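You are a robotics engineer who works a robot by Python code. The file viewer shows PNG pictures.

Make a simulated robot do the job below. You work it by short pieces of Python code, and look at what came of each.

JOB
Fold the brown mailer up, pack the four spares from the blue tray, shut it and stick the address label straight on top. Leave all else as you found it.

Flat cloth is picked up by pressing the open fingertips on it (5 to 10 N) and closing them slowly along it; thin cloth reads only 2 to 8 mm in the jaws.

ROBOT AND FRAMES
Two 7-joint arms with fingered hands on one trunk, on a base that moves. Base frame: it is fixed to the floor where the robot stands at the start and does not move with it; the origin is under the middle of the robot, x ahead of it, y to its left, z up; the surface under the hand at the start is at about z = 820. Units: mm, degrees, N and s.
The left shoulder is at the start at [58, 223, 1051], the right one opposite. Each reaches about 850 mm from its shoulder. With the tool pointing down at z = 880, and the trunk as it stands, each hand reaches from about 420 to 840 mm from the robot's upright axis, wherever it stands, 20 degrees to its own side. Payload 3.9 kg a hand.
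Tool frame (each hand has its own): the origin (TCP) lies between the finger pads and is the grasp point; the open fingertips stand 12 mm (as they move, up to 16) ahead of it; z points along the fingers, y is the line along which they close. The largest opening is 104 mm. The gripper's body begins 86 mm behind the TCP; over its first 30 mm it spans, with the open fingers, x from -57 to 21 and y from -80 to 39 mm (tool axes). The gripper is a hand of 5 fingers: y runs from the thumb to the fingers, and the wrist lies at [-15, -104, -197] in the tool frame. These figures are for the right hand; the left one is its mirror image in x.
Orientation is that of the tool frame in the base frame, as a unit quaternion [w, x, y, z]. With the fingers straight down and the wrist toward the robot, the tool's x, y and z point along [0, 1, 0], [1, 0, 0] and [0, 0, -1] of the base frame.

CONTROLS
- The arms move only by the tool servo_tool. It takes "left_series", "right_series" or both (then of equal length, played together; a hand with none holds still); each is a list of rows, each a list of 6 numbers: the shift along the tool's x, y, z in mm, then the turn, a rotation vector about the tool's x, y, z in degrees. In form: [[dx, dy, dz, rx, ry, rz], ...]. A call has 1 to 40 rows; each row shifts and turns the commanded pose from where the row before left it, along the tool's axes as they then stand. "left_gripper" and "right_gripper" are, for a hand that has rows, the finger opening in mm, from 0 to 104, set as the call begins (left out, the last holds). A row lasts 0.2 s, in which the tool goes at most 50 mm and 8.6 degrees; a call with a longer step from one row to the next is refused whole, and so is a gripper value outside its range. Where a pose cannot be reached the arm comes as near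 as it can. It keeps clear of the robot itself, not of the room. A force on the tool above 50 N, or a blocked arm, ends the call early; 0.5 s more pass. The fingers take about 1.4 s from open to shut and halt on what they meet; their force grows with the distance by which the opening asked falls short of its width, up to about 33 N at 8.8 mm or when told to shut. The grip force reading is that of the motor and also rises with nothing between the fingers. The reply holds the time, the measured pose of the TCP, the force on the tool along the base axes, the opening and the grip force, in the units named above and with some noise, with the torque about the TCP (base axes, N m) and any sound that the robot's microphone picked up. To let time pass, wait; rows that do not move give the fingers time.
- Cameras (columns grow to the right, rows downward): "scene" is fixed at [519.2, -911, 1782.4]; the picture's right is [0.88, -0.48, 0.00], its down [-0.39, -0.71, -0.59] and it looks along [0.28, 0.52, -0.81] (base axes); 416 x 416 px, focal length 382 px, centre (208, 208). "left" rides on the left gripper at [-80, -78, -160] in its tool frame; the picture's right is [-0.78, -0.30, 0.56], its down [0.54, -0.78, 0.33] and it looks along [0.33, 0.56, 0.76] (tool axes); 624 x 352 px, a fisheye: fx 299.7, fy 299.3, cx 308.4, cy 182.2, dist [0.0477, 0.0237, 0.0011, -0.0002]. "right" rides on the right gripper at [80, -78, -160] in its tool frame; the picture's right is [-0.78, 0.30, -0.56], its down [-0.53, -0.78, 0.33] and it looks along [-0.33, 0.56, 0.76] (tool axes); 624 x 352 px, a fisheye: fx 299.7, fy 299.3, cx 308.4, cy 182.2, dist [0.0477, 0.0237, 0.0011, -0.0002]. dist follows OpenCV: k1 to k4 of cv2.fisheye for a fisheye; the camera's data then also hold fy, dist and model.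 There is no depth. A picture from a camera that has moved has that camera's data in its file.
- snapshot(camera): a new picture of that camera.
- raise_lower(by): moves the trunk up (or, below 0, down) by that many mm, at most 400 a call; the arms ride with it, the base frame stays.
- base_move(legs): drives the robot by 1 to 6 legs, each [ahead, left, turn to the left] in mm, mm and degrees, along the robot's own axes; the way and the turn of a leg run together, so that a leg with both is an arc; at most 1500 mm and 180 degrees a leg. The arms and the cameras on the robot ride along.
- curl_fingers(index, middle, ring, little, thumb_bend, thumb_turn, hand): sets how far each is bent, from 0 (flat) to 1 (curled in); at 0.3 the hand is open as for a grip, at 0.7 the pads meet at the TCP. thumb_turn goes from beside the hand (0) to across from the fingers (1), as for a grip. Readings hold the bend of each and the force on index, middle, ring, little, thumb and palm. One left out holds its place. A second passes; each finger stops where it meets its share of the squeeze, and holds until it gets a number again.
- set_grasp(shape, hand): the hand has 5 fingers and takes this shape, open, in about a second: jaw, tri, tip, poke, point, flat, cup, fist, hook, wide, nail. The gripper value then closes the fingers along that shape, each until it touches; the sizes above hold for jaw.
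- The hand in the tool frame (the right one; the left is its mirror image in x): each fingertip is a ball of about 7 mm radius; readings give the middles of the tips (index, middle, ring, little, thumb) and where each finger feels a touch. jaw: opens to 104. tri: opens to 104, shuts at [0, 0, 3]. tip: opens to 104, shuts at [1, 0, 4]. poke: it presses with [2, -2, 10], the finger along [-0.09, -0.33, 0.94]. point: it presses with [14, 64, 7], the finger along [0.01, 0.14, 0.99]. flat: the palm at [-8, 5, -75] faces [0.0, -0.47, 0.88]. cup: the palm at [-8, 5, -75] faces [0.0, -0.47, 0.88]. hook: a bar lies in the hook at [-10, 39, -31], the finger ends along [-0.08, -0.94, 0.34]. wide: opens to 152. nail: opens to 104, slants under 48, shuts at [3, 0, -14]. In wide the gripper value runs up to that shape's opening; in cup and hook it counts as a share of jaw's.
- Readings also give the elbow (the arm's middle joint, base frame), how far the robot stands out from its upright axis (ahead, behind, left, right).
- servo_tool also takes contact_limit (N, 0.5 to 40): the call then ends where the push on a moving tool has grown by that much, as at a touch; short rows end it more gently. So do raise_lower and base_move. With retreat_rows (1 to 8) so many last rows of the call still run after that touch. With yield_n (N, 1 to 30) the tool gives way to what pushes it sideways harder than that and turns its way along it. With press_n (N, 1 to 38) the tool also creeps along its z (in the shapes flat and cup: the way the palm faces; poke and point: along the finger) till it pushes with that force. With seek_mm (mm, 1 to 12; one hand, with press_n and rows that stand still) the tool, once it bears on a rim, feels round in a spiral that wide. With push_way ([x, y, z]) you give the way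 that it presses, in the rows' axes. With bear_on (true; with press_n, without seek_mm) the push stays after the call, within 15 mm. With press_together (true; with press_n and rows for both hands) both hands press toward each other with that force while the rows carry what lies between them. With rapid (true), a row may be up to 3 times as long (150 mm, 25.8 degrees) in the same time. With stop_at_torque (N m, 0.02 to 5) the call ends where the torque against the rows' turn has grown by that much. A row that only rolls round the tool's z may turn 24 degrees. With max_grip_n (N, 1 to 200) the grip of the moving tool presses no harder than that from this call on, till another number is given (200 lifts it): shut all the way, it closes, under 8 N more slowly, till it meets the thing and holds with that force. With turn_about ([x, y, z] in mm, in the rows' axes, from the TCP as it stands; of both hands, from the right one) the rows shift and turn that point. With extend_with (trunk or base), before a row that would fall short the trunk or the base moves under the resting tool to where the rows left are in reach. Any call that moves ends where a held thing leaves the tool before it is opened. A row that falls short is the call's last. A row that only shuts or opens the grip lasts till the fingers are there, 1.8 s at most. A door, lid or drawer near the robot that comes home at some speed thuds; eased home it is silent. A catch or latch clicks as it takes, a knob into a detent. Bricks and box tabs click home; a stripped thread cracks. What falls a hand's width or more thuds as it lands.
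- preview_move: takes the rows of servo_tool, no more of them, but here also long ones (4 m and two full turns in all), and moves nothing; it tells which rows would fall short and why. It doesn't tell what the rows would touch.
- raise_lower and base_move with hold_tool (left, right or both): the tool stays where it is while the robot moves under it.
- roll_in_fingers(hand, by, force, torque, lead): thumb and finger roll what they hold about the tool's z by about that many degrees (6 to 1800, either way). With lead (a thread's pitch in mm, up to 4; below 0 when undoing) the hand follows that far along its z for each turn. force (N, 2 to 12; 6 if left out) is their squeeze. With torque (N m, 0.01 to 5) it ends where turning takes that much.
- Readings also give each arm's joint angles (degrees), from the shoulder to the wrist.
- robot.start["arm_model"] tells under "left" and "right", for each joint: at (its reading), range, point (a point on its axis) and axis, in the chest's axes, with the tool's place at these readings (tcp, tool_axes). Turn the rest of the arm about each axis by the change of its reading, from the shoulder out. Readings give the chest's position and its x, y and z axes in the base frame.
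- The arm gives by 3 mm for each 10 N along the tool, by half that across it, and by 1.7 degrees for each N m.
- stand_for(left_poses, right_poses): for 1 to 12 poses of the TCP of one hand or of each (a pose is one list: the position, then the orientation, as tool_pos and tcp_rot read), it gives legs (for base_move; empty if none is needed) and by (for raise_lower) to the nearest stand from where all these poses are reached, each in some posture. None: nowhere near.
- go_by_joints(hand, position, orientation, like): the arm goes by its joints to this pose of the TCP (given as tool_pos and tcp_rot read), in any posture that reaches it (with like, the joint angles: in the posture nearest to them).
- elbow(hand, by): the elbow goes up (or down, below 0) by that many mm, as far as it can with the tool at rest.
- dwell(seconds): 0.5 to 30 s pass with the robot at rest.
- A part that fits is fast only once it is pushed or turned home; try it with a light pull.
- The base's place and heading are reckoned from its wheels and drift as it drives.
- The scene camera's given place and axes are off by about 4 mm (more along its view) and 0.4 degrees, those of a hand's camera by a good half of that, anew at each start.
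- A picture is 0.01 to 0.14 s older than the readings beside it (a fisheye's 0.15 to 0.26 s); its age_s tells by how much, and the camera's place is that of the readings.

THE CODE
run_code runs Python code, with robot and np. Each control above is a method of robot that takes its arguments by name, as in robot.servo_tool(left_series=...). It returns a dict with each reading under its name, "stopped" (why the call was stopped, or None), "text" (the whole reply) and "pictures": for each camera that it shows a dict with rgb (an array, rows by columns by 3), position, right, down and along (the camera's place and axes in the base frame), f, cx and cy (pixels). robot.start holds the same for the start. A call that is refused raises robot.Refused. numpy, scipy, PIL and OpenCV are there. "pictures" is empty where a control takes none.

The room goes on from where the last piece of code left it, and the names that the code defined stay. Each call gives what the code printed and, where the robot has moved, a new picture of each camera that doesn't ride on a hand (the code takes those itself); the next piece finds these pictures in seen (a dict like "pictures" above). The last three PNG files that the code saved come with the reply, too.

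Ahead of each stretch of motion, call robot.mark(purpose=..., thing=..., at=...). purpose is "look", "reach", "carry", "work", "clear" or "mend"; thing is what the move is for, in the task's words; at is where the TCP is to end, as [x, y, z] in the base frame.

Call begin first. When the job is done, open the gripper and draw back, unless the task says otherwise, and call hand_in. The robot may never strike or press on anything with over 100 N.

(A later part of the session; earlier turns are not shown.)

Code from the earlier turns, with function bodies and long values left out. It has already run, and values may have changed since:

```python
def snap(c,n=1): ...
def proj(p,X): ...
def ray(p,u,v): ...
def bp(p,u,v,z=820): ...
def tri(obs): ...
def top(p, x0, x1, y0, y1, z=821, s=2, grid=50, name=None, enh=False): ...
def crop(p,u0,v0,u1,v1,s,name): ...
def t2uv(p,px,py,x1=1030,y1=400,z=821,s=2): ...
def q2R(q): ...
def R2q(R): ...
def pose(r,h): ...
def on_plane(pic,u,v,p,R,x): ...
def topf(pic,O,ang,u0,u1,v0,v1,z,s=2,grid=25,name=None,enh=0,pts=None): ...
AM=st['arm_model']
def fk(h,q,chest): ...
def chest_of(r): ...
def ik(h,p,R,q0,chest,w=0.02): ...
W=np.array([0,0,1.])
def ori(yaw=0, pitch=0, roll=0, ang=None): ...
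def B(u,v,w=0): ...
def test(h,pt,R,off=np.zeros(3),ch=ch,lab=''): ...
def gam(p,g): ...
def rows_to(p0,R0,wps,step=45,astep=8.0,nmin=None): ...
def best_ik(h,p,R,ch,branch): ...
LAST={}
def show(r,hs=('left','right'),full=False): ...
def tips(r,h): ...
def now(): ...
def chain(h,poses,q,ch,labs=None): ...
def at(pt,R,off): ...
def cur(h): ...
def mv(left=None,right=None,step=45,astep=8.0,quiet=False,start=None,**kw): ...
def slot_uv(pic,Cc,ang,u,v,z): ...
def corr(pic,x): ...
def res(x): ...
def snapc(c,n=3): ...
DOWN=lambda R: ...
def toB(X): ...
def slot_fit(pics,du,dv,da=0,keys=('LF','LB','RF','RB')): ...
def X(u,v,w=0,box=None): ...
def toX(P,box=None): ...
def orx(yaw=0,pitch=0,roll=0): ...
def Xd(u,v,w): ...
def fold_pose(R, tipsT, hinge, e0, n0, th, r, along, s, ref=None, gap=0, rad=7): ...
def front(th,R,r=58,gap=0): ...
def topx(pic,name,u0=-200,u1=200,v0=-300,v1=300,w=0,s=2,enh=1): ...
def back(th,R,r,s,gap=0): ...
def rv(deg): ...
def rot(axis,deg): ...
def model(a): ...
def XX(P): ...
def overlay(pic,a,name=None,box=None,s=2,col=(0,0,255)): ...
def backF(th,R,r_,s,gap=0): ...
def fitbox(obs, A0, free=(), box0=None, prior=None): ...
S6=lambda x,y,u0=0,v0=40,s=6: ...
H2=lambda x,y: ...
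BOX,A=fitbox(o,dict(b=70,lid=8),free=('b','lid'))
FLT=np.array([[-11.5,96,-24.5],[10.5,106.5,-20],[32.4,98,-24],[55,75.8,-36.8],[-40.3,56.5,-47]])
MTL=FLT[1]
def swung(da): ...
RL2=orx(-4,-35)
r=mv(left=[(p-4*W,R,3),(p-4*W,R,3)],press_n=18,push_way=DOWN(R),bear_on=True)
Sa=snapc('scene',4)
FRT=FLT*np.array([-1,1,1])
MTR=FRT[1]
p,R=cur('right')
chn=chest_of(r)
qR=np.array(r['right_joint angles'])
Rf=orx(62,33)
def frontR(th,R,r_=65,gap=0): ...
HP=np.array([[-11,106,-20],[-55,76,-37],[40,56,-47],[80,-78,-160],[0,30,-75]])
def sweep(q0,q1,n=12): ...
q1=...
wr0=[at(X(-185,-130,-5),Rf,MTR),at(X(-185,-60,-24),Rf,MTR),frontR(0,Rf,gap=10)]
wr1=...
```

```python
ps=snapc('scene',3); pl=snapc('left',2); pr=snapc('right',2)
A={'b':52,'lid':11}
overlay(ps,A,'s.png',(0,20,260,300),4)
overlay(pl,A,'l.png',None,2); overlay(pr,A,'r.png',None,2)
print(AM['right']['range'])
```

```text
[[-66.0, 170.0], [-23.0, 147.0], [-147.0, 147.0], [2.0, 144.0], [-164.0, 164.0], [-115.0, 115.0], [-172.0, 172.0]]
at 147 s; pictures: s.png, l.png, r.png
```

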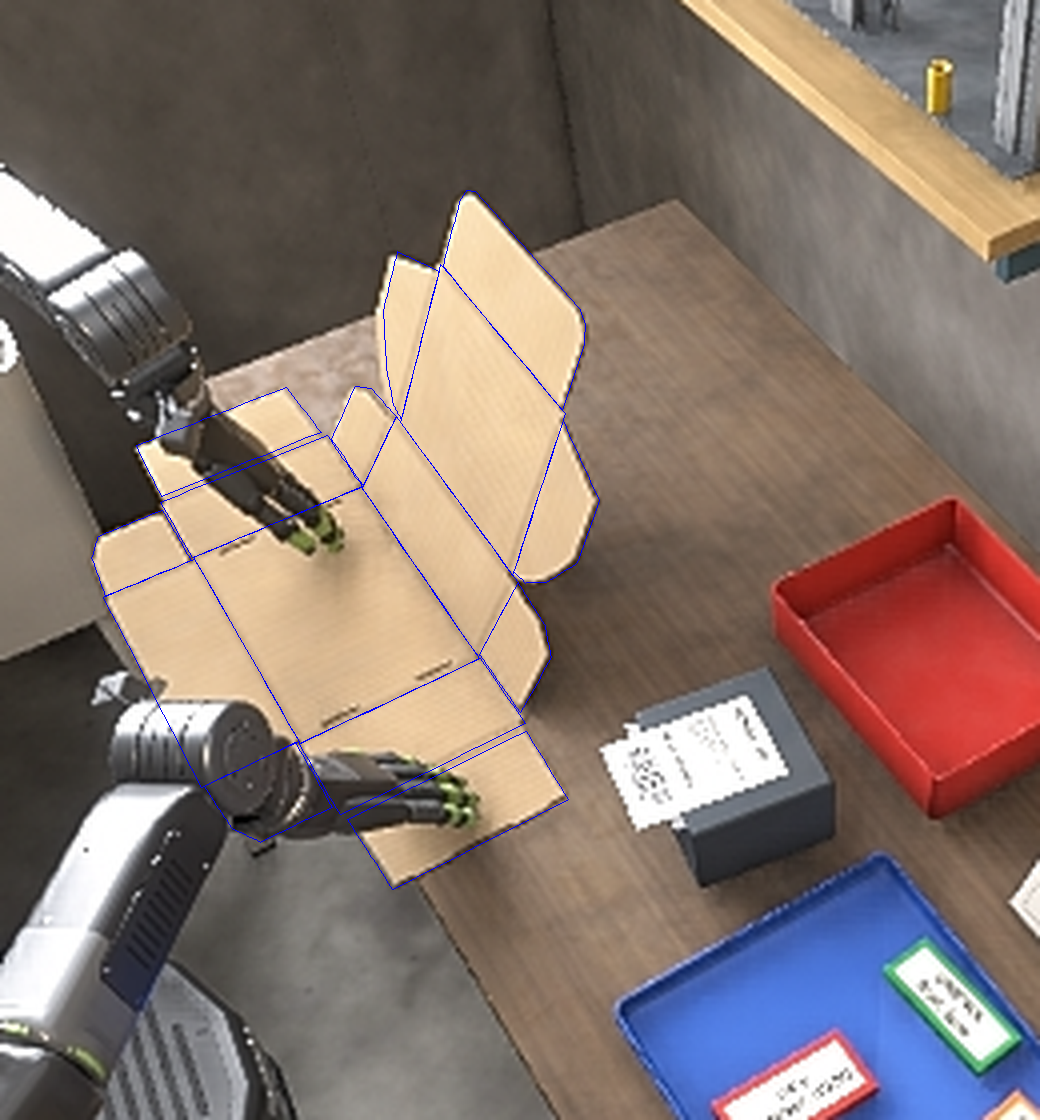

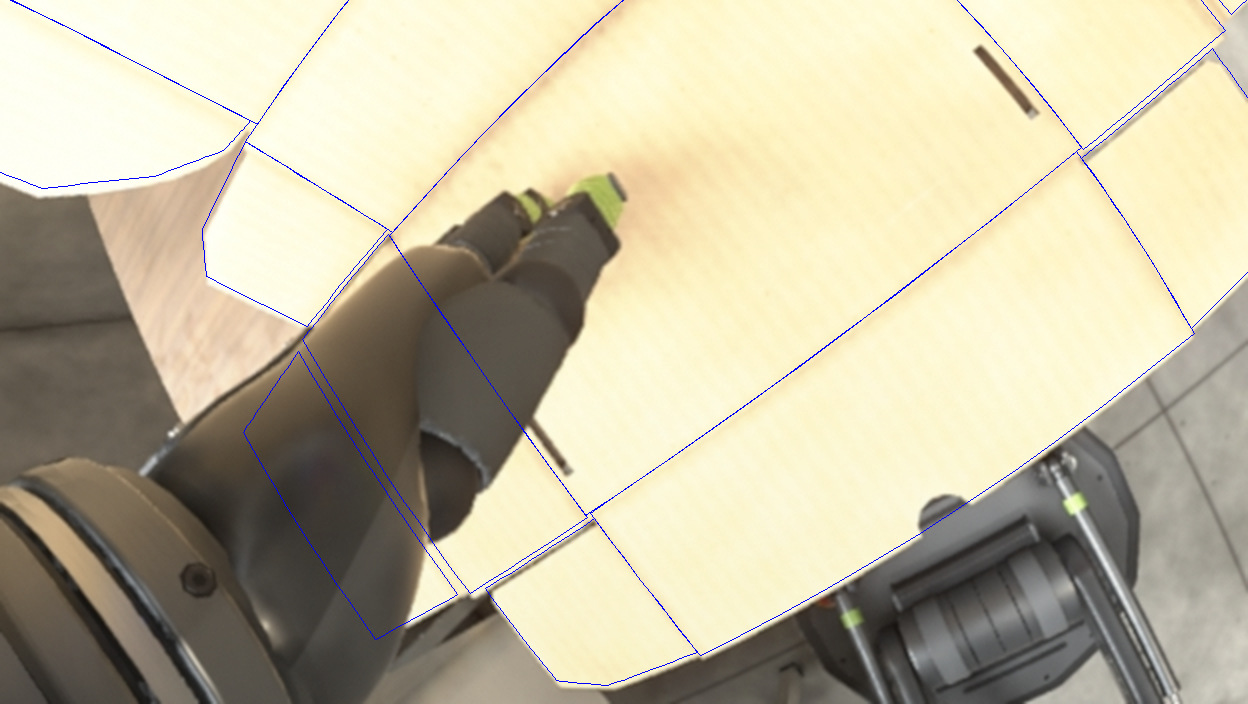

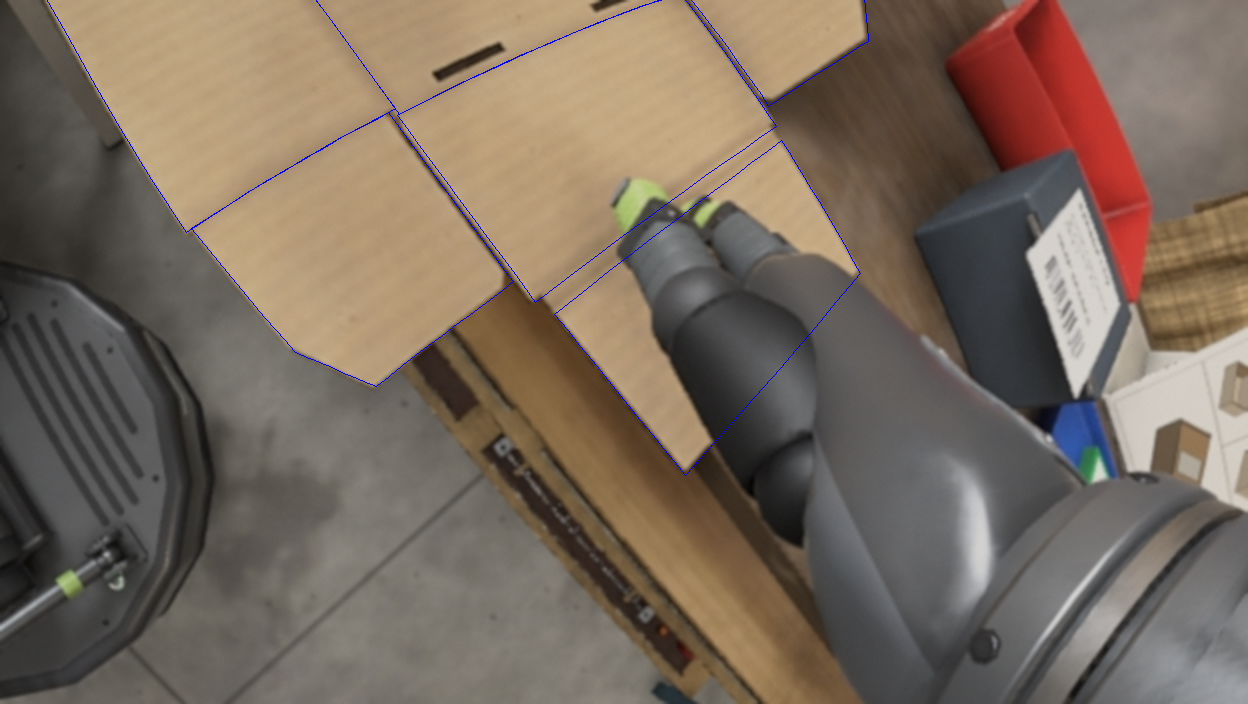

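```python
r=LAST['r']; ch=chest_of(r); qR=np.array(r['right_joint angles'])
print(robot.start['right_joint angles'],robot.start['left_joint angles'])
print(np.round(AM['right']['axis'],2), np.round(AM['right']['point']), np.round(AM['right']['tcp']), np.round(AM['right']['tool_axes'],2))
def TH(op): return np.array([0,-(op/2+8),2.])
def thumb_front(th,R,op,v=-85,ov=22,rad=8.5,gap=0):
    # thumb (a rod along tool z ending at its tip) under/outside the front wall turned th
    t=np.radians(th); e=np.array([-np.cos(t),0,np.sin(t)]); n=np.array([np.sin(t),0,np.cos(t)])
    z=np.array([R[:,2]@Xd(1,0,0),R[:,2]@Xd(0,1,0),R[:,2]@W]); z2=np.array([z[0],0,z[2]]); L=np.linalg.norm(z2); z2/=L
    h=np.array([-77,v,-1.25])
    if z2@n<0:   # free edge rests on the shaft
        m=np.array([-z2[2],0,z2[0]]); tip=h+79*e-1.25*n+z2*ov-m*(rad+gap)
    else: tip=h+(79-ov)*e-n*(rad+1.25+gap)
    return at(XX(tip),R,TH(op))
for dz,dx in ((0,0),(60,0),(0,-70)):
  c2=(ch[0]+[dx,0,dz],ch[1])
  for yaw in (15,30):
    print('dz',dz,'dx',dx,'yaw',yaw)
    P=[at(X(-20,-230,60),orx(20,0),TH(70)), at(X(-120,-230,50),orx(yaw,25),TH(70)), at(X(-175,-130,5),orx(yaw,45),TH(70))]+[thumb_front(th,orx(yaw,p),70) for th,p in ((0,48),(40,45),(90,40),(138,35))]
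    chain('right',P,qR,c2)
```

```text
[98.8, 48.8, -41.9, 105.0, -110.1, 111.9, -138.1] [98.5, 28.7, -38.5, 88.8, 52.7, -114.9, 36.3]
[[-0.   -1.    0.  ]
 [ 0.15 -0.   -0.99]
 [ 0.65 -0.75  0.1 ]
 [-0.66 -0.49  0.57]
 [ 0.2   0.62  0.76]
 [-0.46  0.74 -0.49]
 [ 0.73 -0.   -0.68]] [[  37. -153.    0.]
 [  37. -223.    0.]
 [ 101. -296.   10.]
 [ 258. -460.   50.]
 [ 292. -412.  130.]
 [ 333. -285.  286.]
 [ 374. -285.  248.]] [ 470. -270.  109.] [[-0.    1.   -0.  ]
 [ 0.99  0.    0.17]
 [ 0.17 -0.   -0.99]]
dz 0 dx 0 yaw 15
0 [ 601. -178.  884.] [ 105   55  -92  104 -103   58 -152] 0.0 0.0 elb [ 299. -450. 1070.] wr [ 512. -236. 1082.]
1 [ 498. -192.  892.] [  94   82  -91  140 -147   44 -117] 0.0 0.0 elb [ 161. -514. 1046.] wr [ 336. -267. 1027.]
2 [ 426. -100.  859.] [ -15   27   -7  144 -164   24 -172] 26.9 9.0 elb [  -5. -337.  775.] wr [ 251. -211.  877.]
3 [449. -53. 832.] [  -6   22  -14  144 -164   38 -172] 10.8 9.0 elb [  37. -312.  751.] wr [ 271. -181.  893.]
4 [467. -51. 881.] [   7   17  -15  144 -164   52 -172] 16.3 7.4 elb [ 104. -286.  737.] wr [ 299. -168.  937.]
5 [512. -47. 907.] [  23   11  -15  141 -164   73 -172] 5.7 5.1 elb [ 193. -250.  743.] wr [ 334. -155.  994.]
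6 [560. -42. 893.] [  51   37  -46  131 -164   69 -134] 3.1 3.0 elb [ 287. -380.  861.] wr [ 386. -132. 1004.]
dz 0 dx 0 yaw 30
0 [ 601. -178.  884.] [ 105   55  -92  104 -103   58 -152] 0.0 0.0 elb [ 299. -450. 1070.] wr [ 512. -236. 1082.]
1 [ 493. -183.  892.] [  98   84  -94  135 -123   28 -146] 0.0 0.0 elb [ 148. -517. 1049.] wr [ 356. -298. 1027.]
2 [422. -94. 859.] [  -6   55  -12  144 -164   19 -149] 12.7 4.6 elb [  64. -459.  862.] wr [ 273. -244.  907.]
3 [445. -47. 832.] [  -2   32  -20  142 -164   31 -169] 0.0 0.0 elb [  59. -362.  773.] wr [ 276. -184.  886.]
4 [463. -45. 881.] [  13   36  -22  144 -159   45 -161] 4.8 1.2 elb [ 134. -377.  783.] wr [ 303. -183.  942.]
5 [508. -39. 907.] [  31   32  -25  139 -153   60 -160] 0.0 0.0 elb [ 215. -361.  796.] wr [ 348. -170.  991.]
6 [556. -34. 893.] [  38   30  -28  128 -149   61 -163] 0.0 0.0 elb [ 253. -346.  807.] wr [ 402. -160.  995.]
dz 60 dx 0 yaw 15
0 [ 601. -178.  884.] [  99   55  -94  104 -110   52 -149] 0.0 0.0 elb [ 300. -450. 1107.] wr [ 512. -236. 1082.]
1 [ 498. -192.  892.] [  73   80  -82  138 -164   41 -110] 0.0 0.0 elb [ 165. -512. 1080.] wr [ 336. -267. 1027.]
2 [ 426. -100.  859.] [ -18   27   -7  144 -164   30 -172] 6.5 5.3 elb [ -19. -336.  840.] wr [ 242. -210.  929.]
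3 [449. -53. 832.] [ -10   25  -16  134 -164   23 -172] 11.6 10.6 elb [  16. -326.  823.] wr [ 275. -185.  892.]
4 [467. -51. 881.] [  -1   21  -15  140 -164   42 -172] 9.6 8.5 elb [  60. -305.  805.] wr [ 291. -175.  952.]
5 [512. -47. 907.] [  14   16  -17  137 -164   58 -172] 6.7 6.3 elb [ 139. -276.  797.] wr [ 337. -159.  995.]
6 [560. -42. 893.] [  22   14  -19  127 -164   62 -172] 4.9 5.1 elb [ 187. -264.  804.] wr [ 389. -146.  997.]
dz 60 dx 0 yaw 30
0 [ 601. -178.  884.] [  99   55  -94  104 -110   52 -149] 0.0 0.0 elb [ 300. -450. 1107.] wr [ 512. -236. 1082.]
1 [ 493. -183.  892.] [  85   83  -94  132 -144   22 -134] 0.0 0.0 elb [ 156. -515. 1095.] wr [ 356. -298. 1027.]
2 [422. -94. 859.] [ -13   44  -13  141 -164   20 -163] 0.0 0.0 elb [  22. -417.  883.] wr [ 256. -228.  925.]
3 [445. -47. 832.] [  -6   33  -22  133 -164   18 -172] 1.2 1.1 elb [  39. -367.  839.] wr [ 279. -188.  887.]
4 [463. -45. 881.] [   3   32  -22  139 -162   35 -169] 0.0 0.0 elb [  83. -359.  829.] wr [ 297. -180.  946.]
5 [508. -39. 907.] [  19   30  -24  135 -156   49 -167] 0.0 0.0 elb [ 163. -349.  831.] wr [ 348. -170.  991.]
6 [556. -34. 893.] [  28   28  -27  125 -152   53 -169] 0.0 0.0 elb [ 210. -336.  839.] wr [ 402. -160.  995.]
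dz 0 dx -70 yaw 15
0 [ 601. -178.  884.] [ 103   46  -91   86  -98   57 -162] 0.0 0.0 elb [ 268. -414. 1068.] wr [ 512. -236. 1082.]
1 [ 498. -192.  892.] [  88   73  -83  127 -141   42 -124] 0.0 0.0 elb [ 141. -499. 1032.] wr [ 336. -267. 1027.]
2 [ 426. -100.  859.] [   4   20   -9  142 -164   49 -172] 1.8 1.6 elb [  18. -303.  743.] wr [ 233. -195.  926.]
3 [449. -53. 832.] [   7   20  -16  133 -164   39 -172] 7.2 6.9 elb [  35. -297.  740.] wr [ 266. -171.  891.]
4 [467. -51. 881.] [  18   15  -16  135 -164   56 -172] 5.4 5.1 elb [  94. -272.  740.] wr [ 283. -161.  950.]
5 [512. -47. 907.] [  32   13  -18  128 -164   67 -169] 3.3 3.4 elb [ 169. -261.  764.] wr [ 330. -146.  994.]
6 [560. -42. 893.] [  55   33  -46  117 -164   61 -137] 0.8 0.9 elb [ 239. -360.  866.] wr [ 381. -127.  997.]
dz 0 dx -70 yaw 30
0 [ 601. -178.  884.] [ 103   46  -91   86  -98   57 -162] 0.0 0.0 elb [ 268. -414. 1068.] wr [ 512. -236. 1082.]
1 [ 493. -183.  892.] [  94   74  -89  121 -115   28 -155] 0.0 0.0 elb [ 134. -503. 1042.] wr [ 356. -298. 1027.]
2 [422. -94. 859.] [  15   54  -25  138 -164   29 -144] 0.0 0.0 elb [  65. -452.  855.] wr [ 256. -228.  925.]
3 [445. -47. 832.] [  14   36  -27  131 -164   29 -160] 0.0 0.0 elb [  68. -379.  785.] wr [ 276. -184.  886.]
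4 [463. -45. 881.] [  26   36  -27  133 -157   43 -158] 0.0 0.0 elb [ 123. -380.  800.] wr [ 297. -180.  946.]
5 [508. -39. 907.] [  41   34  -30  125 -148   52 -160] 0.0 0.0 elb [ 188. -366.  824.] wr [ 348. -170.  991.]
6 [556. -34. 893.] [  49   30  -34  113 -144   53 -164] 0.0 0.0 elb [ 222. -349.  839.] wr [ 402. -160.  995.]
at 147 s; pictures: none, as the robot has not moved
```

```python
for dz,dx in ((0,0),(70,0),(0,-70)):
  c2=(ch[0]+[dx,0,dz],ch[1])
  for yaw in (30,45):
    print('dz',dz,'dx',dx,'yaw',yaw)
    P=[at(X(-150,-240,60),orx(yaw+10,25),TH(70)), at(X(-175,-130,5),orx(yaw,40),TH(70))]+[thumb_front(th,orx(yaw,p),70) for th,p in ((0,42),(40,35),(90,25),(138,15))]
    chain('right',P,np.array([90,80,-80,130,60,-30,30.]),c2)
```

```text
dz 0 dx 0 yaw 30
0 [ 460. -191.  902.] [ 88  91 -82 134  91 -26  -4] 0.0 0.0 elb [ 112. -520. 1051.] wr [ 345. -327. 1037.]
1 [424. -92. 857.] [  84   78 -110  144  142   31  -73] 15.2 5.4 elb [ 179. -509. 1021.] wr [ 286. -243.  924.]
2 [445. -45. 828.] [  80   61 -110  143  147   52  -82] 0.0 0.0 elb [ 260. -469.  985.] wr [ 282. -178.  904.]
3 [463. -42. 874.] [ 125   48 -141  144  164   52  -63] 4.8 1.2 elb [ 310. -426. 1138.] wr [ 317. -172.  975.]
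4 [513. -36. 898.] [ 138   40 -147  133  164   35  -48] 5.9 8.0 elb [ 308. -395. 1201.] wr [ 382. -174. 1007.]
5 [561. -30. 880.] [ 138   31 -147  116  164   14  -38] 7.0 10.8 elb [ 330. -354. 1216.] wr [ 464. -164. 1022.]
dz 0 dx 0 yaw 45
0 [ 452. -184.  902.] [ 85  88 -79 127 124 -33 -42] 0.0 0.0 elb [ 128. -519. 1048.] wr [ 376. -346. 1037.]
1 [419. -86. 857.] [  85   81 -106  143  148   16  -80] 0.0 0.0 elb [ 166. -513. 1028.] wr [ 298. -254.  941.]
2 [438. -40. 827.] [  78   67 -104  138  142   26  -78] 0.0 0.0 elb [ 230. -487.  993.] wr [ 315. -210.  904.]
3 [455. -36. 874.] [ 117   60 -129  140  164   28  -77] 0.0 0.0 elb [ 270. -468. 1093.] wr [ 339. -198.  975.]
4 [507. -28. 898.] [ 142   39 -147  129  164   19  -50] 0.0 0.0 elb [ 299. -390. 1218.] wr [ 404. -175. 1033.]
5 [554. -22. 880.] [ 141   28 -147  114  164    5  -43] 1.1 1.5 elb [ 328. -338. 1232.] wr [ 472. -153. 1041.]
dz 70 dx 0 yaw 30
0 [ 460. -191.  902.] [ 80  89 -90 132  78 -14  -1] 0.0 0.0 elb [ 123. -520. 1112.] wr [ 345. -327. 1037.]
1 [424. -92. 857.] [  73   71 -113  141  133   44  -74] 0.0 0.0 elb [ 205. -496. 1059.] wr [ 264. -223.  941.]
2 [445. -45. 828.] [  68   57 -111  134  132   51  -74] 0.0 0.0 elb [ 258. -459. 1017.] wr [ 282. -178.  904.]
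3 [463. -42. 874.] [  84   57 -112  139  159   51  -85] 0.0 0.0 elb [ 282. -457. 1064.] wr [ 309. -169.  976.]
4 [513. -36. 898.] [ 127   35 -147  131  164   44  -51] 2.4 3.2 elb [ 346. -374. 1236.] wr [ 377. -160. 1023.]
5 [561. -30. 880.] [ 127   30 -147  115  164   25  -43] 4.8 7.9 elb [ 361. -346. 1243.] wr [ 453. -157. 1024.]
dz 70 dx 0 yaw 45
0 [ 452. -184.  902.] [ 72  86 -79 124 127 -25 -55] 0.0 0.0 elb [ 136. -518. 1105.] wr [ 376. -346. 1037.]
1 [419. -86. 857.] [ 56  76 -88 135 122  17 -65] 0.0 0.0 elb [ 170. -505. 1053.] wr [ 298. -254.  941.]
2 [438. -40. 827.] [ 55  63 -91 129 124  23 -71] 0.0 0.0 elb [ 214. -477. 1007.] wr [ 315. -210.  904.]
3 [455. -36. 874.] [  84   62 -108  134  159   26  -89] 0.0 0.0 elb [ 258. -474. 1071.] wr [ 339. -198.  975.]
4 [507. -28. 898.] [ 124   43 -140  126  164   24  -63] 0.0 0.0 elb [ 328. -407. 1212.] wr [ 404. -175. 1033.]
5 [554. -22. 880.] [ 130   27 -147  113  164   14  -48] 0.0 0.0 elb [ 360. -333. 1258.] wr [ 468. -148. 1043.]
dz 0 dx -70 yaw 30
0 [ 460. -191.  902.] [ 86  80 -78 121  95 -28  -8] 0.0 0.0 elb [ 104. -511. 1037.] wr [ 345. -327. 1037.]
1 [424. -92. 857.] [ 19  52 -25 138  25 -37  30] 0.0 0.0 elb [  80. -447.  851.] wr [ 264. -223.  941.]
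2 [445. -45. 828.] [ 21  40 -32 132  16 -37  27] 0.0 0.0 elb [  96. -395.  802.] wr [ 282. -178.  904.]
3 [463. -42. 874.] [ 37  39 -34 132  28 -55  26] 0.0 0.0 elb [ 164. -390.  828.] wr [ 309. -169.  976.]
4 [513. -36. 898.] [ 54  33 -37 119  40 -68  22] 0.0 0.0 elb [ 238. -359.  863.] wr [ 377. -150. 1033.]
5 [561. -30. 880.] [ 63  26 -41 103  45 -73  16] 0.0 0.0 elb [ 277. -326.  886.] wr [ 446. -130. 1043.]
dz 0 dx -70 yaw 45
0 [ 452. -184.  902.] [ 74  76 -64 113 120 -40 -40] 0.0 0.0 elb [ 119. -506. 1018.] wr [ 376. -346. 1037.]
1 [419. -86. 857.] [  93   72 -108  131  147   12  -71] 0.0 0.0 elb [ 144. -499. 1032.] wr [ 298. -254.  941.]
2 [438. -40. 827.] [  84   61 -104  126  141   19  -69] 0.0 0.0 elb [ 194. -470. 1001.] wr [ 315. -210.  904.]
3 [455. -36. 874.] [ 114   55 -124  126  164   19  -73] 0.0 0.0 elb [ 223. -452. 1093.] wr [ 339. -198.  975.]
4 [507. -28. 898.] [ 135   38 -140  114  164    9  -52] 0.0 0.0 elb [ 253. -383. 1193.] wr [ 404. -175. 1033.]
5 [554. -22. 880.] [ 134   25 -143   98  164   -4  -43] 0.0 0.0 elb [ 284. -322. 1209.] wr [ 468. -148. 1043.]
at 147 s; pictures: none, as the robot has not moved
```

```python
print(HP)
HJ=np.array([[6,59,10],[-43,57,-12],[-11,74,-30],[-58,40,-60],[24,40,-60],[0,-68,8],[10,-68,-60],[-57,-80,-100],[21,-80,-100],[100,-90,-160],[95,-65,-150],[70,-100,-180],[-15,-104,-197]],float)
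def sweepJ(h,q0,q1,c,n=11):
    for s in np.linspace(0,1,n):
        p,R,pts=fk(h,q0+(q1-q0)*s,c); b=toX(p+HJ@R.T)
        print('  s%.1f tcp'%s,toX(p).round(),'u',b[:,0].min().round(),b[:,0].max().round(),'v',b[:,1].min().round(),b[:,1].max().round(),'w',b[:,2].min().round(),b[:,2].max().round(),'elb',pts[3].round())
for dz,dx in ((0,0),(50,0),(0,-50)):
  c2=(ch[0]+[dx,0,dz],ch[1])
  for yaw in (25,35):
    print('dz',dz,'dx',dx,'yaw',yaw)
    P=[at(X(-150,-240,60),orx(yaw,25),TH(70)), at(X(-172,-125,5),orx(yaw,40),TH(70))]+[thumb_front(th,orx(yaw,p),70,v=-95) for th,p in ((0,42),(40,38),(90,33),(138,30))]
    chain('right',P,np.array([40,55,-30,130,25,-40,25.]),c2)
```

```text
[[ -11  106  -20]
 [ -55   76  -37]
 [  40   56  -47]
 [  80  -78 -160]
 [   0   30  -75]]
dz 0 dx 0 yaw 25
0 [ 466. -198.  902.] [ 38  92 -34 141  51 -31  42] 0.0 0.0 elb [ 112. -520. 1058.] wr [ 320. -301. 1037.]
1 [428. -89. 857.] [  0  51 -16 144  19 -30  29] 20.9 6.8 elb [  83. -444.  841.] wr [ 284. -230.  916.]
2 [448. -58. 828.] [  3  36 -24 144   5 -41  25] 2.0 0.5 elb [  84. -377.  780.] wr [ 276. -177.  902.]
3 [466. -55. 876.] [ 20  35 -24 144  21 -58  23] 11.1 2.4 elb [ 164. -374.  787.] wr [ 313. -177.  963.]
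4 [513. -50. 903.] [ 36  30 -26 139  26 -73  24] 0.0 0.0 elb [ 242. -350.  803.] wr [ 352. -161. 1012.]
5 [560. -45. 890.] [ 41  28 -28 128  28 -71  21] 0.0 0.0 elb [ 267. -337.  811.] wr [ 404. -153. 1009.]
dz 0 dx 0 yaw 35
0 [ 462. -193.  902.] [ 38  92 -34 137  76 -24  13] 0.0 0.0 elb [ 110. -520. 1061.] wr [ 336. -319. 1037.]
1 [425. -85. 857.] [  2  54 -13 144  39 -30  14] 9.2 3.3 elb [  91. -454.  852.] wr [ 292. -241.  931.]
2 [444. -53. 828.] [  4  40 -20 142  27 -36  11] 0.0 0.0 elb [  92. -399.  796.] wr [ 293. -200.  904.]
3 [461. -51. 876.] [ 20  39 -21 144  33 -53  16] 0.0 0.0 elb [ 161. -395.  801.] wr [ 315. -193.  967.]
4 [510. -45. 903.] [ 37  35 -25 135  41 -64  17] 0.0 0.0 elb [ 239. -376.  819.] wr [ 370. -182. 1012.]
5 [556. -40. 890.] [ 43  32 -28 125  43 -64  12] 0.0 0.0 elb [ 267. -359.  826.] wr [ 421. -173. 1009.]
dz 50 dx 0 yaw 25
0 [ 466. -198.  902.] [ 31  89 -37 140  33 -27  51] 0.0 0.0 elb [ 118. -520. 1091.] wr [ 320. -301. 1037.]
1 [428. -89. 857.] [  1  55 -30 144 -12 -33  53] 3.8 1.1 elb [  86. -455.  905.] wr [ 260. -209.  935.]
2 [448. -58. 828.] [  5  45 -36 138 -17 -34  49] 0.0 0.0 elb [  94. -416.  861.] wr [ 274. -176.  905.]
3 [466. -55. 876.] [ 20  47 -39 142   0 -48  44] 0.0 0.0 elb [ 157. -422.  875.] wr [ 297. -170.  967.]
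4 [513. -50. 903.] [ 37  43 -41 136  17 -58  39] 0.0 0.0 elb [ 226. -407.  889.] wr [ 352. -161. 1012.]
5 [560. -45. 890.] [ 43  40 -43 126  22 -56  35] 0.0 0.0 elb [ 255. -391.  893.] wr [ 404. -153. 1009.]
dz 50 dx 0 yaw 35
0 [ 462. -193.  902.] [ 32  90 -38 135  62 -19  19] 0.0 0.0 elb [ 116. -520. 1095.] wr [ 336. -319. 1037.]
1 [425. -85. 857.] [ -3  52 -19 142  22 -26  21] 0.0 0.0 elb [  71. -447.  895.] wr [ 277. -229.  941.]
2 [444. -53. 828.] [  1  43 -26 135  18 -24  16] 0.0 0.0 elb [  80. -410.  856.] wr [ 293. -200.  904.]
3 [461. -51. 876.] [ 14  44 -27 140  25 -40  19] 0.0 0.0 elb [ 135. -413.  861.] wr [ 315. -193.  967.]
4 [510. -45. 903.] [ 32  40 -30 133  35 -53  18] 0.0 0.0 elb [ 210. -397.  871.] wr [ 370. -182. 1012.]
5 [556. -40. 890.] [ 39  37 -34 123  39 -53  14] 0.0 0.0 elb [ 243. -379.  875.] wr [ 421. -173. 1009.]
dz 0 dx -50 yaw 25
0 [ 466. -198.  902.] [ 39  76 -27 132  59 -42  27] 0.0 0.0 elb [ 105. -508.  983.] wr [ 320. -301. 1037.]
1 [428. -89. 857.] [ 14  47 -23 143  15 -45  33] 0.0 0.0 elb [  85. -427.  825.] wr [ 257. -206.  941.]
2 [448. -58. 828.] [ 15  38 -29 137   7 -42  30] 0.0 0.0 elb [  90. -387.  791.] wr [ 274. -176.  905.]
3 [466. -55. 876.] [ 29  38 -30 138  19 -57  30] 0.0 0.0 elb [ 154. -385.  808.] wr [ 297. -170.  967.]
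4 [513. -50. 903.] [ 44  34 -32 129  29 -65  27] 0.0 0.0 elb [ 219. -366.  833.] wr [ 352. -161. 1012.]
5 [560. -45. 890.] [ 49  30 -34 117  32 -63  22] 0.0 0.0 elb [ 244. -349.  841.] wr [ 404. -153. 1009.]
dz 0 dx -50 yaw 35
0 [ 462. -193.  902.] [ 36  75 -23 127  78 -40   4] 0.0 0.0 elb [ 106. -506.  976.] wr [ 336. -319. 1037.]
1 [425. -85. 857.] [ 13  47 -17 139  39 -39  12] 0.0 0.0 elb [  79. -428.  825.] wr [ 277. -229.  941.]
2 [444. -53. 828.] [ 14  39 -23 133  33 -36   8] 0.0 0.0 elb [  86. -391.  793.] wr [ 293. -200.  904.]
3 [461. -51. 876.] [ 27  38 -24 134  37 -51  13] 0.0 0.0 elb [ 146. -387.  806.] wr [ 315. -193.  967.]
4 [510. -45. 903.] [ 43  34 -27 125  44 -60  12] 0.0 0.0 elb [ 214. -367.  829.] wr [ 370. -182. 1012.]
5 [556. -40. 890.] [ 48  30 -30 114  46 -60   7] 0.0 0.0 elb [ 242. -349.  839.] wr [ 421. -173. 1009.]
at 147 s; pictures: none, as the robot has not moved
```

```python
for s0,s1 in (((X(-70,-270,110),orx(20,0)),at(X(-180,-260,50),orx(45,25),TH(70))),((X(-110,-300,90),orx(25,5)),at(X(-180,-240,40),orx(45,30),TH(70)))):
    q0=chain('right',[s0],qR,ch); q1=chain('right',[s1],np.array([30,65,-25,135,60,-35,10.]),ch)
    sweepJ('right',q0,q1,ch)
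print(toX(np.array([[710,-240,895],[680,-258,895],[680,-336,895],[620,-400,850],[98,-192,1051],[200,30,1057]])).round())
```

```text
0 [ 515. -240.  932.] [ 111   73  -88  119  -95   65 -157] 0.0 0.0 elb [ 208. -500. 1076.] wr [ 427. -298. 1130.]
0 [ 429. -211.  892.] [  1  56  23 134  93 -62 -20] 0.0 0.0 elb [  90. -469.  875.] wr [ 327. -357. 1027.]
  s0.0 tcp [ -70. -270.  110.] u -189.0 3.0 v -351.0 -203.0 w 100.0 307.0 elb [ 208. -500. 1076.]
  s0.1 tcp [ -93. -160.  145.] u -184.0 -15.0 v -306.0 -133.0 w 133.0 331.0 elb [ 219. -497. 1058.]
  s0.2 tcp [-113.  -91.  218.] u -181.0 -34.0 v -297.0 -66.0 w 178.0 379.0 elb [ 226. -494. 1037.]
  s0.3 tcp [-113.  -77.  302.] u -184.0 -43.0 v -292.0 -52.0 w 224.0 390.0 elb [ 229. -491. 1013.]
  s0.4 tcp [ -88. -110.  363.] u -185.0 -39.0 v -322.0 -70.0 w 269.0 401.0 elb [ 226. -487.  987.]
  s0.5 tcp [ -46. -168.  378.] u -184.0 -6.0 v -348.0 -106.0 w 258.0 418.0 elb [ 217. -484.  961.]
  s0.6 tcp [  -8. -227.  340.] u -194.0 23.0 v -347.0 -155.0 w 192.0 366.0 elb [ 202. -481.  937.]
  s0.7 tcp [   7. -264.  265.] u -208.0 31.0 v -332.0 -185.0 w 131.0 308.0 elb [ 182. -478.  914.]
  s0.8 tcp [ -14. -273.  179.] u -227.0 11.0 v -347.0 -204.0 w 112.0 262.0 elb [ 155. -475.  896.]
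  s0.9 tcp [ -71. -259.  108.] u -279.0 -29.0 v -358.0 -209.0 w 72.0 213.0 elb [ 124. -473.  882.]
  s1.0 tcp [-153. -233.   70.] u -329.0 -90.0 v -369.0 -188.0 w 34.0 205.0 elb [  90. -469.  875.]
0 [ 478. -274.  912.] [ 109   87  -90  125  -91   56 -170] 0.0 0.0 elb [ 134. -519. 1058.] wr [ 381. -348. 1100.]
0 [ 426. -192.  886.] [ -3  53  22 136  91 -56 -22] 0.0 0.0 elb [  74. -460.  863.] wr [ 317. -347. 1004.]
  s0.0 tcp [-110. -300.   90.] u -246.0 -41.0 v -389.0 -247.0 w 76.0 277.0 elb [ 134. -519. 1058.]
  s0.1 tcp [-120. -196.  132.] u -232.0 -45.0 v -344.0 -169.0 w 115.0 305.0 elb [ 153. -516. 1054.]
  s0.2 tcp [-130. -126.  200.] u -208.0 -51.0 v -326.0 -105.0 w 168.0 358.0 elb [ 171. -512. 1042.]
  s0.3 tcp [-125. -101.  275.] u -201.0 -52.0 v -311.0 -82.0 w 203.0 375.0 elb [ 184. -508. 1025.]
  s0.4 tcp [-100. -118.  331.] u -202.0 -47.0 v -330.0 -88.0 w 239.0 369.0 elb [ 192. -503. 1001.]
  s0.5 tcp [ -60. -161.  346.] u -204.0 -18.0 v -352.0 -104.0 w 244.0 392.0 elb [ 193. -497.  975.]
  s0.6 tcp [ -24. -208.  313.] u -211.0 6.0 v -348.0 -138.0 w 183.0 348.0 elb [ 185. -491.  946.]
  s0.7 tcp [ -10. -240.  245.] u -221.0 12.0 v -321.0 -162.0 w 118.0 283.0 elb [ 169. -484.  919.]
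  s0.8 tcp [ -28. -249.  165.] u -237.0 -7.0 v -326.0 -177.0 w 94.0 245.0 elb [ 145. -477.  894.]
  s0.9 tcp [ -80. -236.   98.] u -288.0 -42.0 v -340.0 -185.0 w 61.0 194.0 elb [ 112. -469.  875.]
  s1.0 tcp [-154. -214.   63.] u -337.0 -93.0 v -358.0 -170.0 w 22.0 182.0 elb [  74. -460.  863.]
[[ 124. -287.   72.]
 [  92. -302.   72.]
 [  86. -380.   72.]
 [  20. -438.   28.]
 [-481. -185.  228.]
 [-360.   27.  234.]]
at 147 s; pictures: none, as the robot has not moved
```

```python
def devi(h,q0,q1,c,n=21):
    p0=fk(h,q0,c)[0]; p1=fk(h,q1,c)[0]; d=(p1-p0)/np.linalg.norm(p1-p0); m=0; bb=[]
    for s in np.linspace(0,1,n):
        p,R,pts=fk(h,q0+(q1-q0)*s,c); t=np.clip((p-p0)@d,0,np.linalg.norm(p1-p0)); m=max(m,np.linalg.norm(p-p0-t*d)); bb.append(toX(p+HJ@R.T))
    bb=np.vstack(bb); return round(m),bb.min(0).round(),bb.max(0).round()
for st_ in ((X(-90,-300,100),orx(25,5)),(X(-60,-300,120),orx(25,25))):
  q0=chain('right',[st_],qR,ch)
  for en in (at(X(-180,-250,50),orx(45,28),TH(70)),at(X(-170,-260,70),orx(40,40),TH(70))):
    for seed in ([30,65,-25,135,60,-35,10.],[60,85,-55,135,80,-30,0],[88,91,-82,134,91,-26,-4],[110,100,-110,134,100,-26,-20]):
        q1,e,er=ik('right',*en,np.array(seed,float),ch)
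        print('   ',q1.round(),round(e,1),fk('right',q1,ch)[2][3].round(),devi('right',q0,q1,ch))
```

```text
0 [ 498. -272.  922.] [ 109   83  -89  121  -90   57 -170] 0.0 0.0 elb [ 154. -516. 1062.] wr [ 401. -346. 1110.]
    [ -0.  54.  24. 135.  92. -60. -21.] 0.0 [  84. -464.  867.] (302, array([-334., -389.,   33.]), array([ 25., -88., 407.]))
    [ 71.  99. -71. 135. 122. -19. -40.] 0.0 [  73. -519. 1071.] (212, array([-334., -419.,   33.]), array([ -21., -142.,  353.]))
    [ 92.  98. -91. 135. 117. -22. -35.] 0.0 [  70. -520. 1055.] (214, array([-334., -420.,   33.]), array([ -21., -144.,  356.]))
    [ 114.   99. -111.  135.  112.  -25.  -32.] 0.0 [  68. -519. 1037.] (215, array([-334., -425.,   33.]), array([ -21., -149.,  359.]))
    [ -3.  44.  32. 135.  95. -58. -26.] 0.0 [  64. -429.  826.] (308, array([-342., -389.,   49.]), array([ 19., -69., 424.]))
    [ 110.  105. -110.  135.  138.  -16.  -59.] 0.0 [  35. -514. 1032.] (209, array([-342., -438.,   49.]), array([ -21., -148.,  357.]))
    [ 121.  106. -118.  135.  130.  -18.  -51.] 0.0 [  33. -513. 1016.] (208, array([-342., -442.,   49.]), array([ -21., -154.,  359.]))
    [ 130.  107. -126.  135.  123.  -21.  -45.] 0.0 [  31. -510.  999.] (209, array([-342., -448.,   49.]), array([ -21., -160.,  361.]))
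0 [ 528. -269.  942.] [ 109   90  -95  123  -94   33 -172] 0.7 0.6 elb [ 119. -520. 1054.] wr [ 380. -369. 1077.]
    [ -0.  54.  24. 135.  92. -60. -21.] 0.0 [  84. -464.  867.] (253, array([-334., -398.,   33.]), array([  38., -134.,  388.]))
    [ 71.  99. -71. 135. 122. -19. -40.] 0.0 [  73. -519. 1071.] (154, array([-334., -449.,   33.]), array([   0., -179.,  341.]))
    [ 92.  98. -91. 135. 117. -22. -35.] 0.0 [  70. -520. 1055.] (156, array([-334., -450.,   33.]), array([   0., -179.,  343.]))
    [ 114.   99. -111.  135.  112.  -25.  -32.] 0.0 [  68. -519. 1037.] (158, array([-334., -454.,   33.]), array([   0., -179.,  345.]))
    [ -3.  44.  32. 135.  95. -58. -26.] 0.0 [  64. -429.  826.] (275, array([-342., -398.,   49.]), array([  33., -120.,  404.]))
    [ 110.  105. -110.  135.  138.  -16.  -59.] 0.0 [  35. -514. 1032.] (154, array([-342., -464.,   49.]), array([   0., -191.,  341.]))
    [ 121.  106. -118.  135.  130.  -18.  -51.] 0.0 [  33. -513. 1016.] (155, array([-342., -468.,   49.]), array([   0., -194.,  343.]))
    [ 130.  107. -126.  135.  123.  -21.  -45.] 0.0 [  31. -510.  999.] (156, array([-342., -474.,   49.]), array([   0., -197.,  345.]))
at 147 s; pictures: none, as the robot has not moved
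```

```python
pe=at(X(-180,-250,50),orx(45,28),TH(70))
robot.mark(purpose='reach',thing='front wall of the mailer',at=[float(k) for k in thumb_front(0,orx(38,42),70,v=-100)[0]])
p,R=cur('right')
mv(right=[(p+[0,0,30],R),(X(-65,-290,120),orx(20,22))])
r=robot.set_grasp(shape='jaw',hand='right'); show(r,['right'])
try:
    r=robot.go_by_joints(hand='right',position=[float(k) for k in pe[0]],orientation=[float(k) for k in R2q(pe[1])],like=[60,95,-60,135,120,-22,-40]); show(r)
except robot.Refused as e: print('refused',e)
```

```text
t 148.3 stopped: None
  right pos [ 523.4 -259.4  933. ] B [-247.6 -309.7  110.5] F [0.3, -0.3, 0.0] T [-0.01, 0.01, -0.02] w 96.0 ff [0.0, 0.0, 0.1, 0.1, 0.0, 0.0] q [104, 86, -88, 126, -104, 42, -157] elb [138.9, -518.2, 1054.8]
  extra {'left_still pressing with': 18, 'left_touch': [None, [11.5, 107.2, -14.3], None, None, None], "right joints allow a turn about the tool's z of": [340.0, 0.0], 'stops so far': 1}
   err right [ 1.3  0.4 -9.5] 2.9
t 149.2 stopped: None
  right pos [ 523.4 -259.5  932.8] B [-247.7 -309.8  110.3] F [0.7, -0.1, 0.2] T [0.02, 0.01, -0.02] w 99.0 ff [0.1, 0.0, 0.0, 0.0, 0.0, 0.0] q [104, 86, -88, 126, -104, 42, -157] elb [138.9, -518.2, 1054.8]
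  extra {'left_still pressing with': 18, 'left_touch': [None, [8.6, 113.8, -19.4], None, None, None], 'stops so far': 1}
t 155.8 stopped: None
  left pos [489.1  95.3 867.1] B [-250.4   46.6   44.6] F [-1.1, 0.8, 16.2] T [0.27, -1.66, 0.17] w 96.2 ff [0.1, 16.3, 0.1, 0.0, 0.0, 0.1] q [100, 29, -84, 102, 87, -95, 74] elb [398.4, 398.7, 1059.7]
  right pos [ 429.6 -202.1  895. ] B [-336.  -244.3   72.5] F [0.6, -0.2, 0.3] T [0.01, 0.0, -0.03] w 102.7 ff [0.0, 0.0, 0.0, 0.1, 0.1, 0.0] q [64, 100, -65, 136, 124, -18, -42] elb [77.1, -518.2, 1079.7]
  extra {'left_still pressing with': 18, 'left_touch': [None, [8.9, 113.8, -18.1], None, None, None], 'stops so far': 1}
at 156 s; pictures: scene
```

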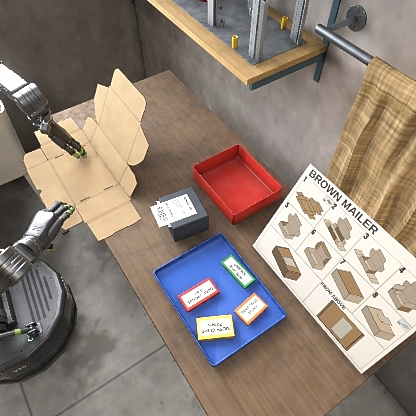

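```python
ps=snapc('scene',3); pl=snapc('left',2); pr=snapc('right',2)
overlay(ps,A,'s.png',(0,40,180,260),5); overlay(pl,A,'l.png',None,2); overlay(pr,A,'r.png',None,2)
r=LAST['r']; print(r['right_fingertips'], toX(tips(r,'left')).round(1))
Ya=38
appr=[at(X(-185,-170,-5),orx(42,40),TH(76)), thumb_front(0,orx(Ya,44),76,v=-100,gap=7)]
arc=[thumb_front(th,orx(Ya,44-th*0.1),76,v=-100) for th in (0,15,30,45,60,75,90,105,120,135)]
def prev(h,wps,start=None):
    p,R=start or cur(h)
    rows=rows_to(p,R,wps,step=400,astep=60)
    try:
        t=robot.preview_move(**{h+'_series':rows})['text']; print(t)
    except robot.Refused as e: print('refused',e)
prev('right',appr+arc)
```

```text
[[6.2, 56.8, 3.5], [-11.4, 58.7, 3.6], [-27.4, 59.9, 0.8], [-42.4, 57.3, -19.5], [-0.4, -58.8, 1.6]] [[ 28.1  49.8  15.5]
 [ 34.5  71.1   6.4]
 [ 32.2  92.9  14.2]
 [ 20.4 116.6  37.2]
 [  3.2  20.7  55.7]]
every row is in reach
right fingertips at the last pose, as now bent (base frame): [[586.0, -3.0, 918.0], [599.0, -14.0, 919.0], [609.0, -27.0, 922.0], [611.0, -46.0, 937.0], [516.0, -76.0, 861.0]]
at 156 s; pictures: scene, s.png, l.png, r.png
```

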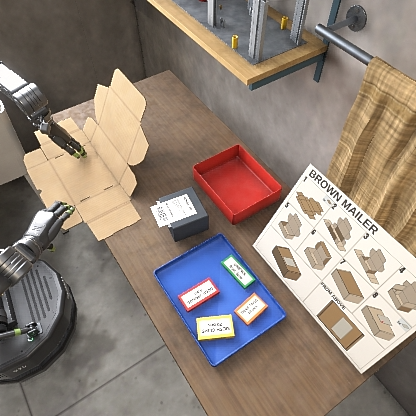

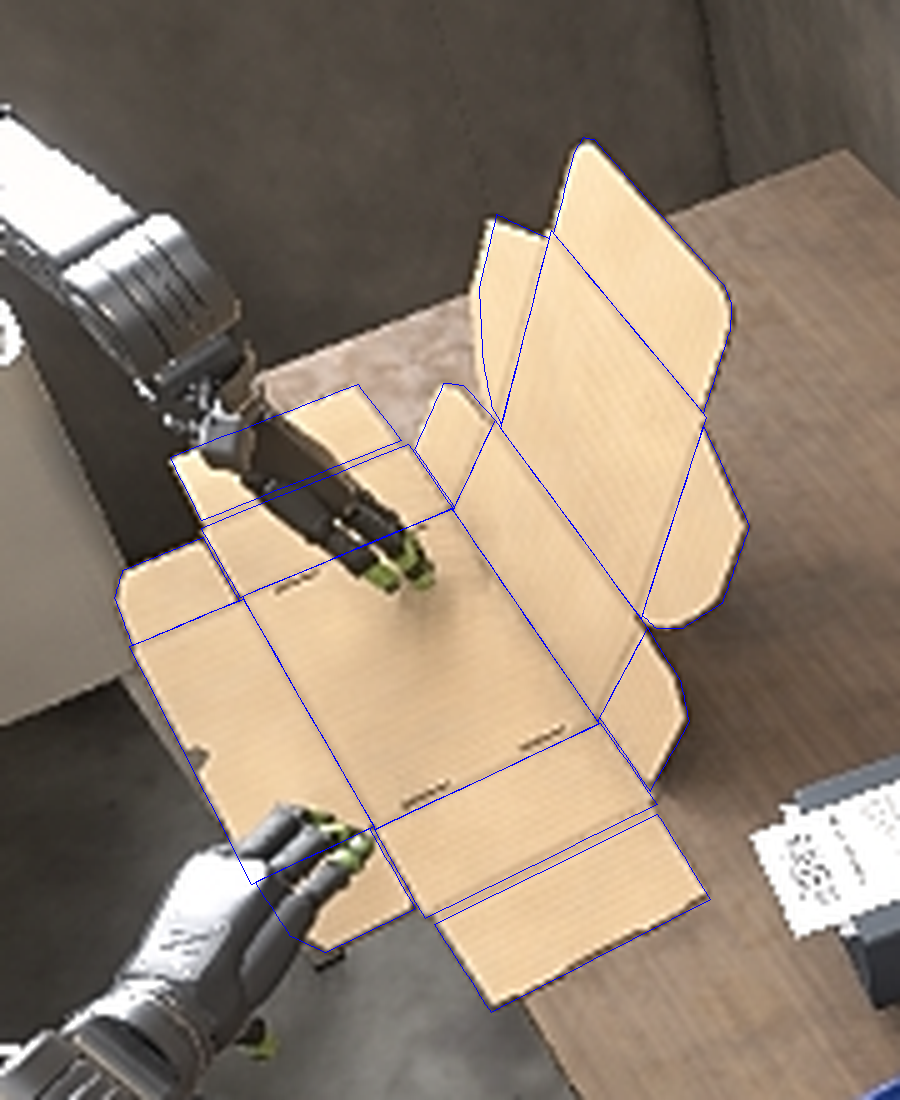

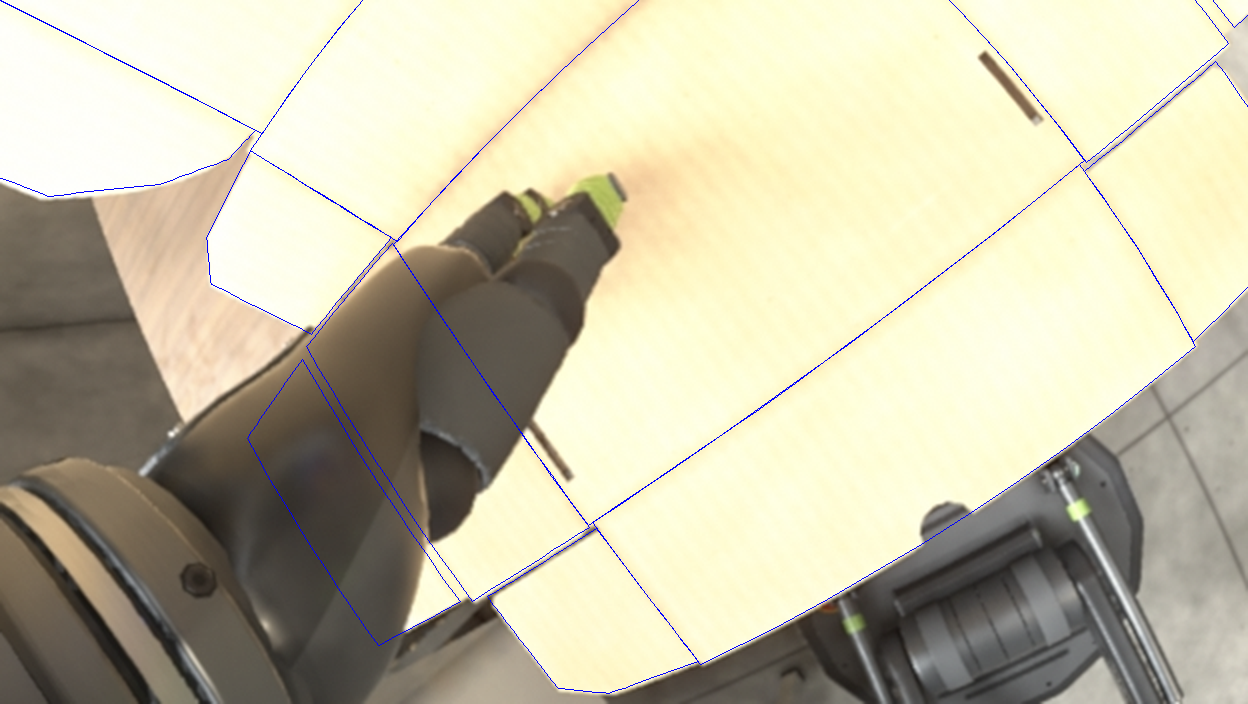

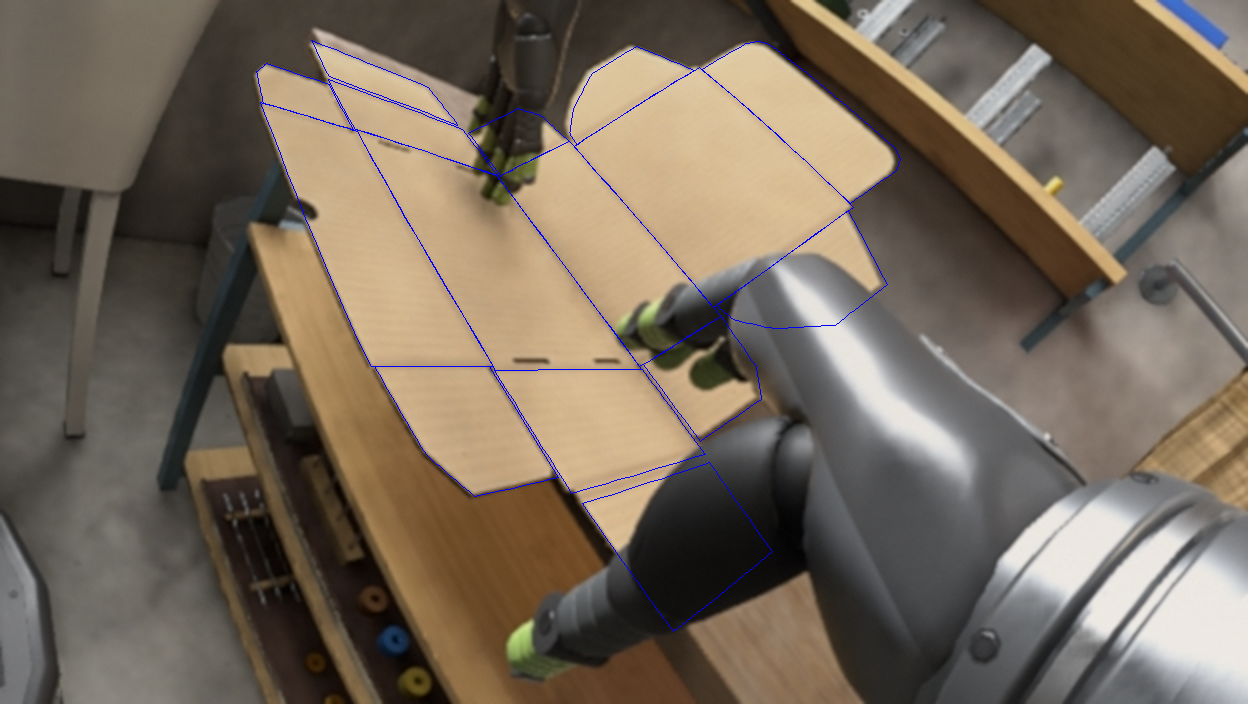

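```python
def toolpt(pic,h,u,v,x=0,r=None):
    p,R=pose(r or LAST['r'],h); o=R.T@(pic['position']-p); d=R.T@ray(pic,u,v); return (o+d*(x-o[0])/d[0]).round(1)
for nm,(u,v),x in (('tip',(535,650),0),('dip',(570,630),1),('mcp',(635,585),3),('thenar',(720,510),6),('base',(795,455),8),('top of thenar',(665,470),6),('pad top',(545,615),0),('shaft top',(600,572),2)):
    print(nm,toolpt(pr,'right',u/2,v/2,x))
p,R=cur('right'); print(proj(pr,tips(LAST['r'],'right'))*2)
```

```text
tip [  0.  -59.6   4.6]
dip [  1.  -52.9 -13.1]
mcp [  3.  -41.3 -39.7]
thenar [  6. -27. -67.]
base [  8.  -19.9 -87.6]
top of thenar [  6.  -11.6 -42. ]
pad top [  0.  -48.6   6.4]
shaft top [  2.  -36.5 -20. ]
[[636.07487387 332.47649712]
 [672.3303344  354.36115011]
 [707.72012565 371.77950836]
 [770.33817495 381.26489217]
 [541.80116968 648.6325381 ]]
at 156 s; pictures: none, as the robot has not moved
```

```python
OP=50
appr=[at(X(-190,-175,8),orx(42,42),TH(OP)), at(X(-168,-122,-10),orx(Ya,47),TH(OP),), thumb_front(0,orx(Ya,48),OP,v=-100,gap=4)]
appr=[(appr[0][0],appr[0][1],4),(appr[1][0],appr[1][1],2),(appr[2][0],appr[2][1],2)]
print(toX(appr[-1][0]+appr[-1][1]@TH(OP)))
r=mv(right=appr,right_gripper=OP)
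print(r['right_fingertips'],toX(tips(r,'right')).round(1))
pr=snapc('right',2); overlay(pr,A,'r.png',None,2)
```

```text
[-150.91765623 -100.          -27.28749245]
t 158.6 stopped: None
  right pos [431.9 -61.3 820.4] B [-321.3 -104.3   -2.1] F [0.4, 0.1, 0.1] T [-0.05, 0.03, 0.03] w 50.2 ff [0.0, 0.1, 0.0, 0.1, 0.0, 0.0] q [91, 66, -129, 139, 119, 44, -58] elb [245.9, -487.2, 1017.4]
  extra {'left_still pressing with': 18, 'left_touch': [None, [9.1, 112.8, -17.7], None, None, None], "right joints allow a turn about the tool's z of": [20.0, -230.0], 'stops so far': 1}
   err right [-2.8  2.8 -0.7] 0.4
[[5.5, 31.8, 4.1], [-9.5, 32.0, 4.0], [-28.3, 32.7, 0.2], [-44.1, 34.5, -11.8], [0.0, -32.9, 3.0]] [[-121.4  -64.9   18.7]
 [-112.1  -76.6   18.8]
 [-102.3  -92.8   21.9]
 [ -98.5 -110.    31.2]
 [-153.   -96.6  -28.5]]
at 159 s; pictures: scene, r.png
```

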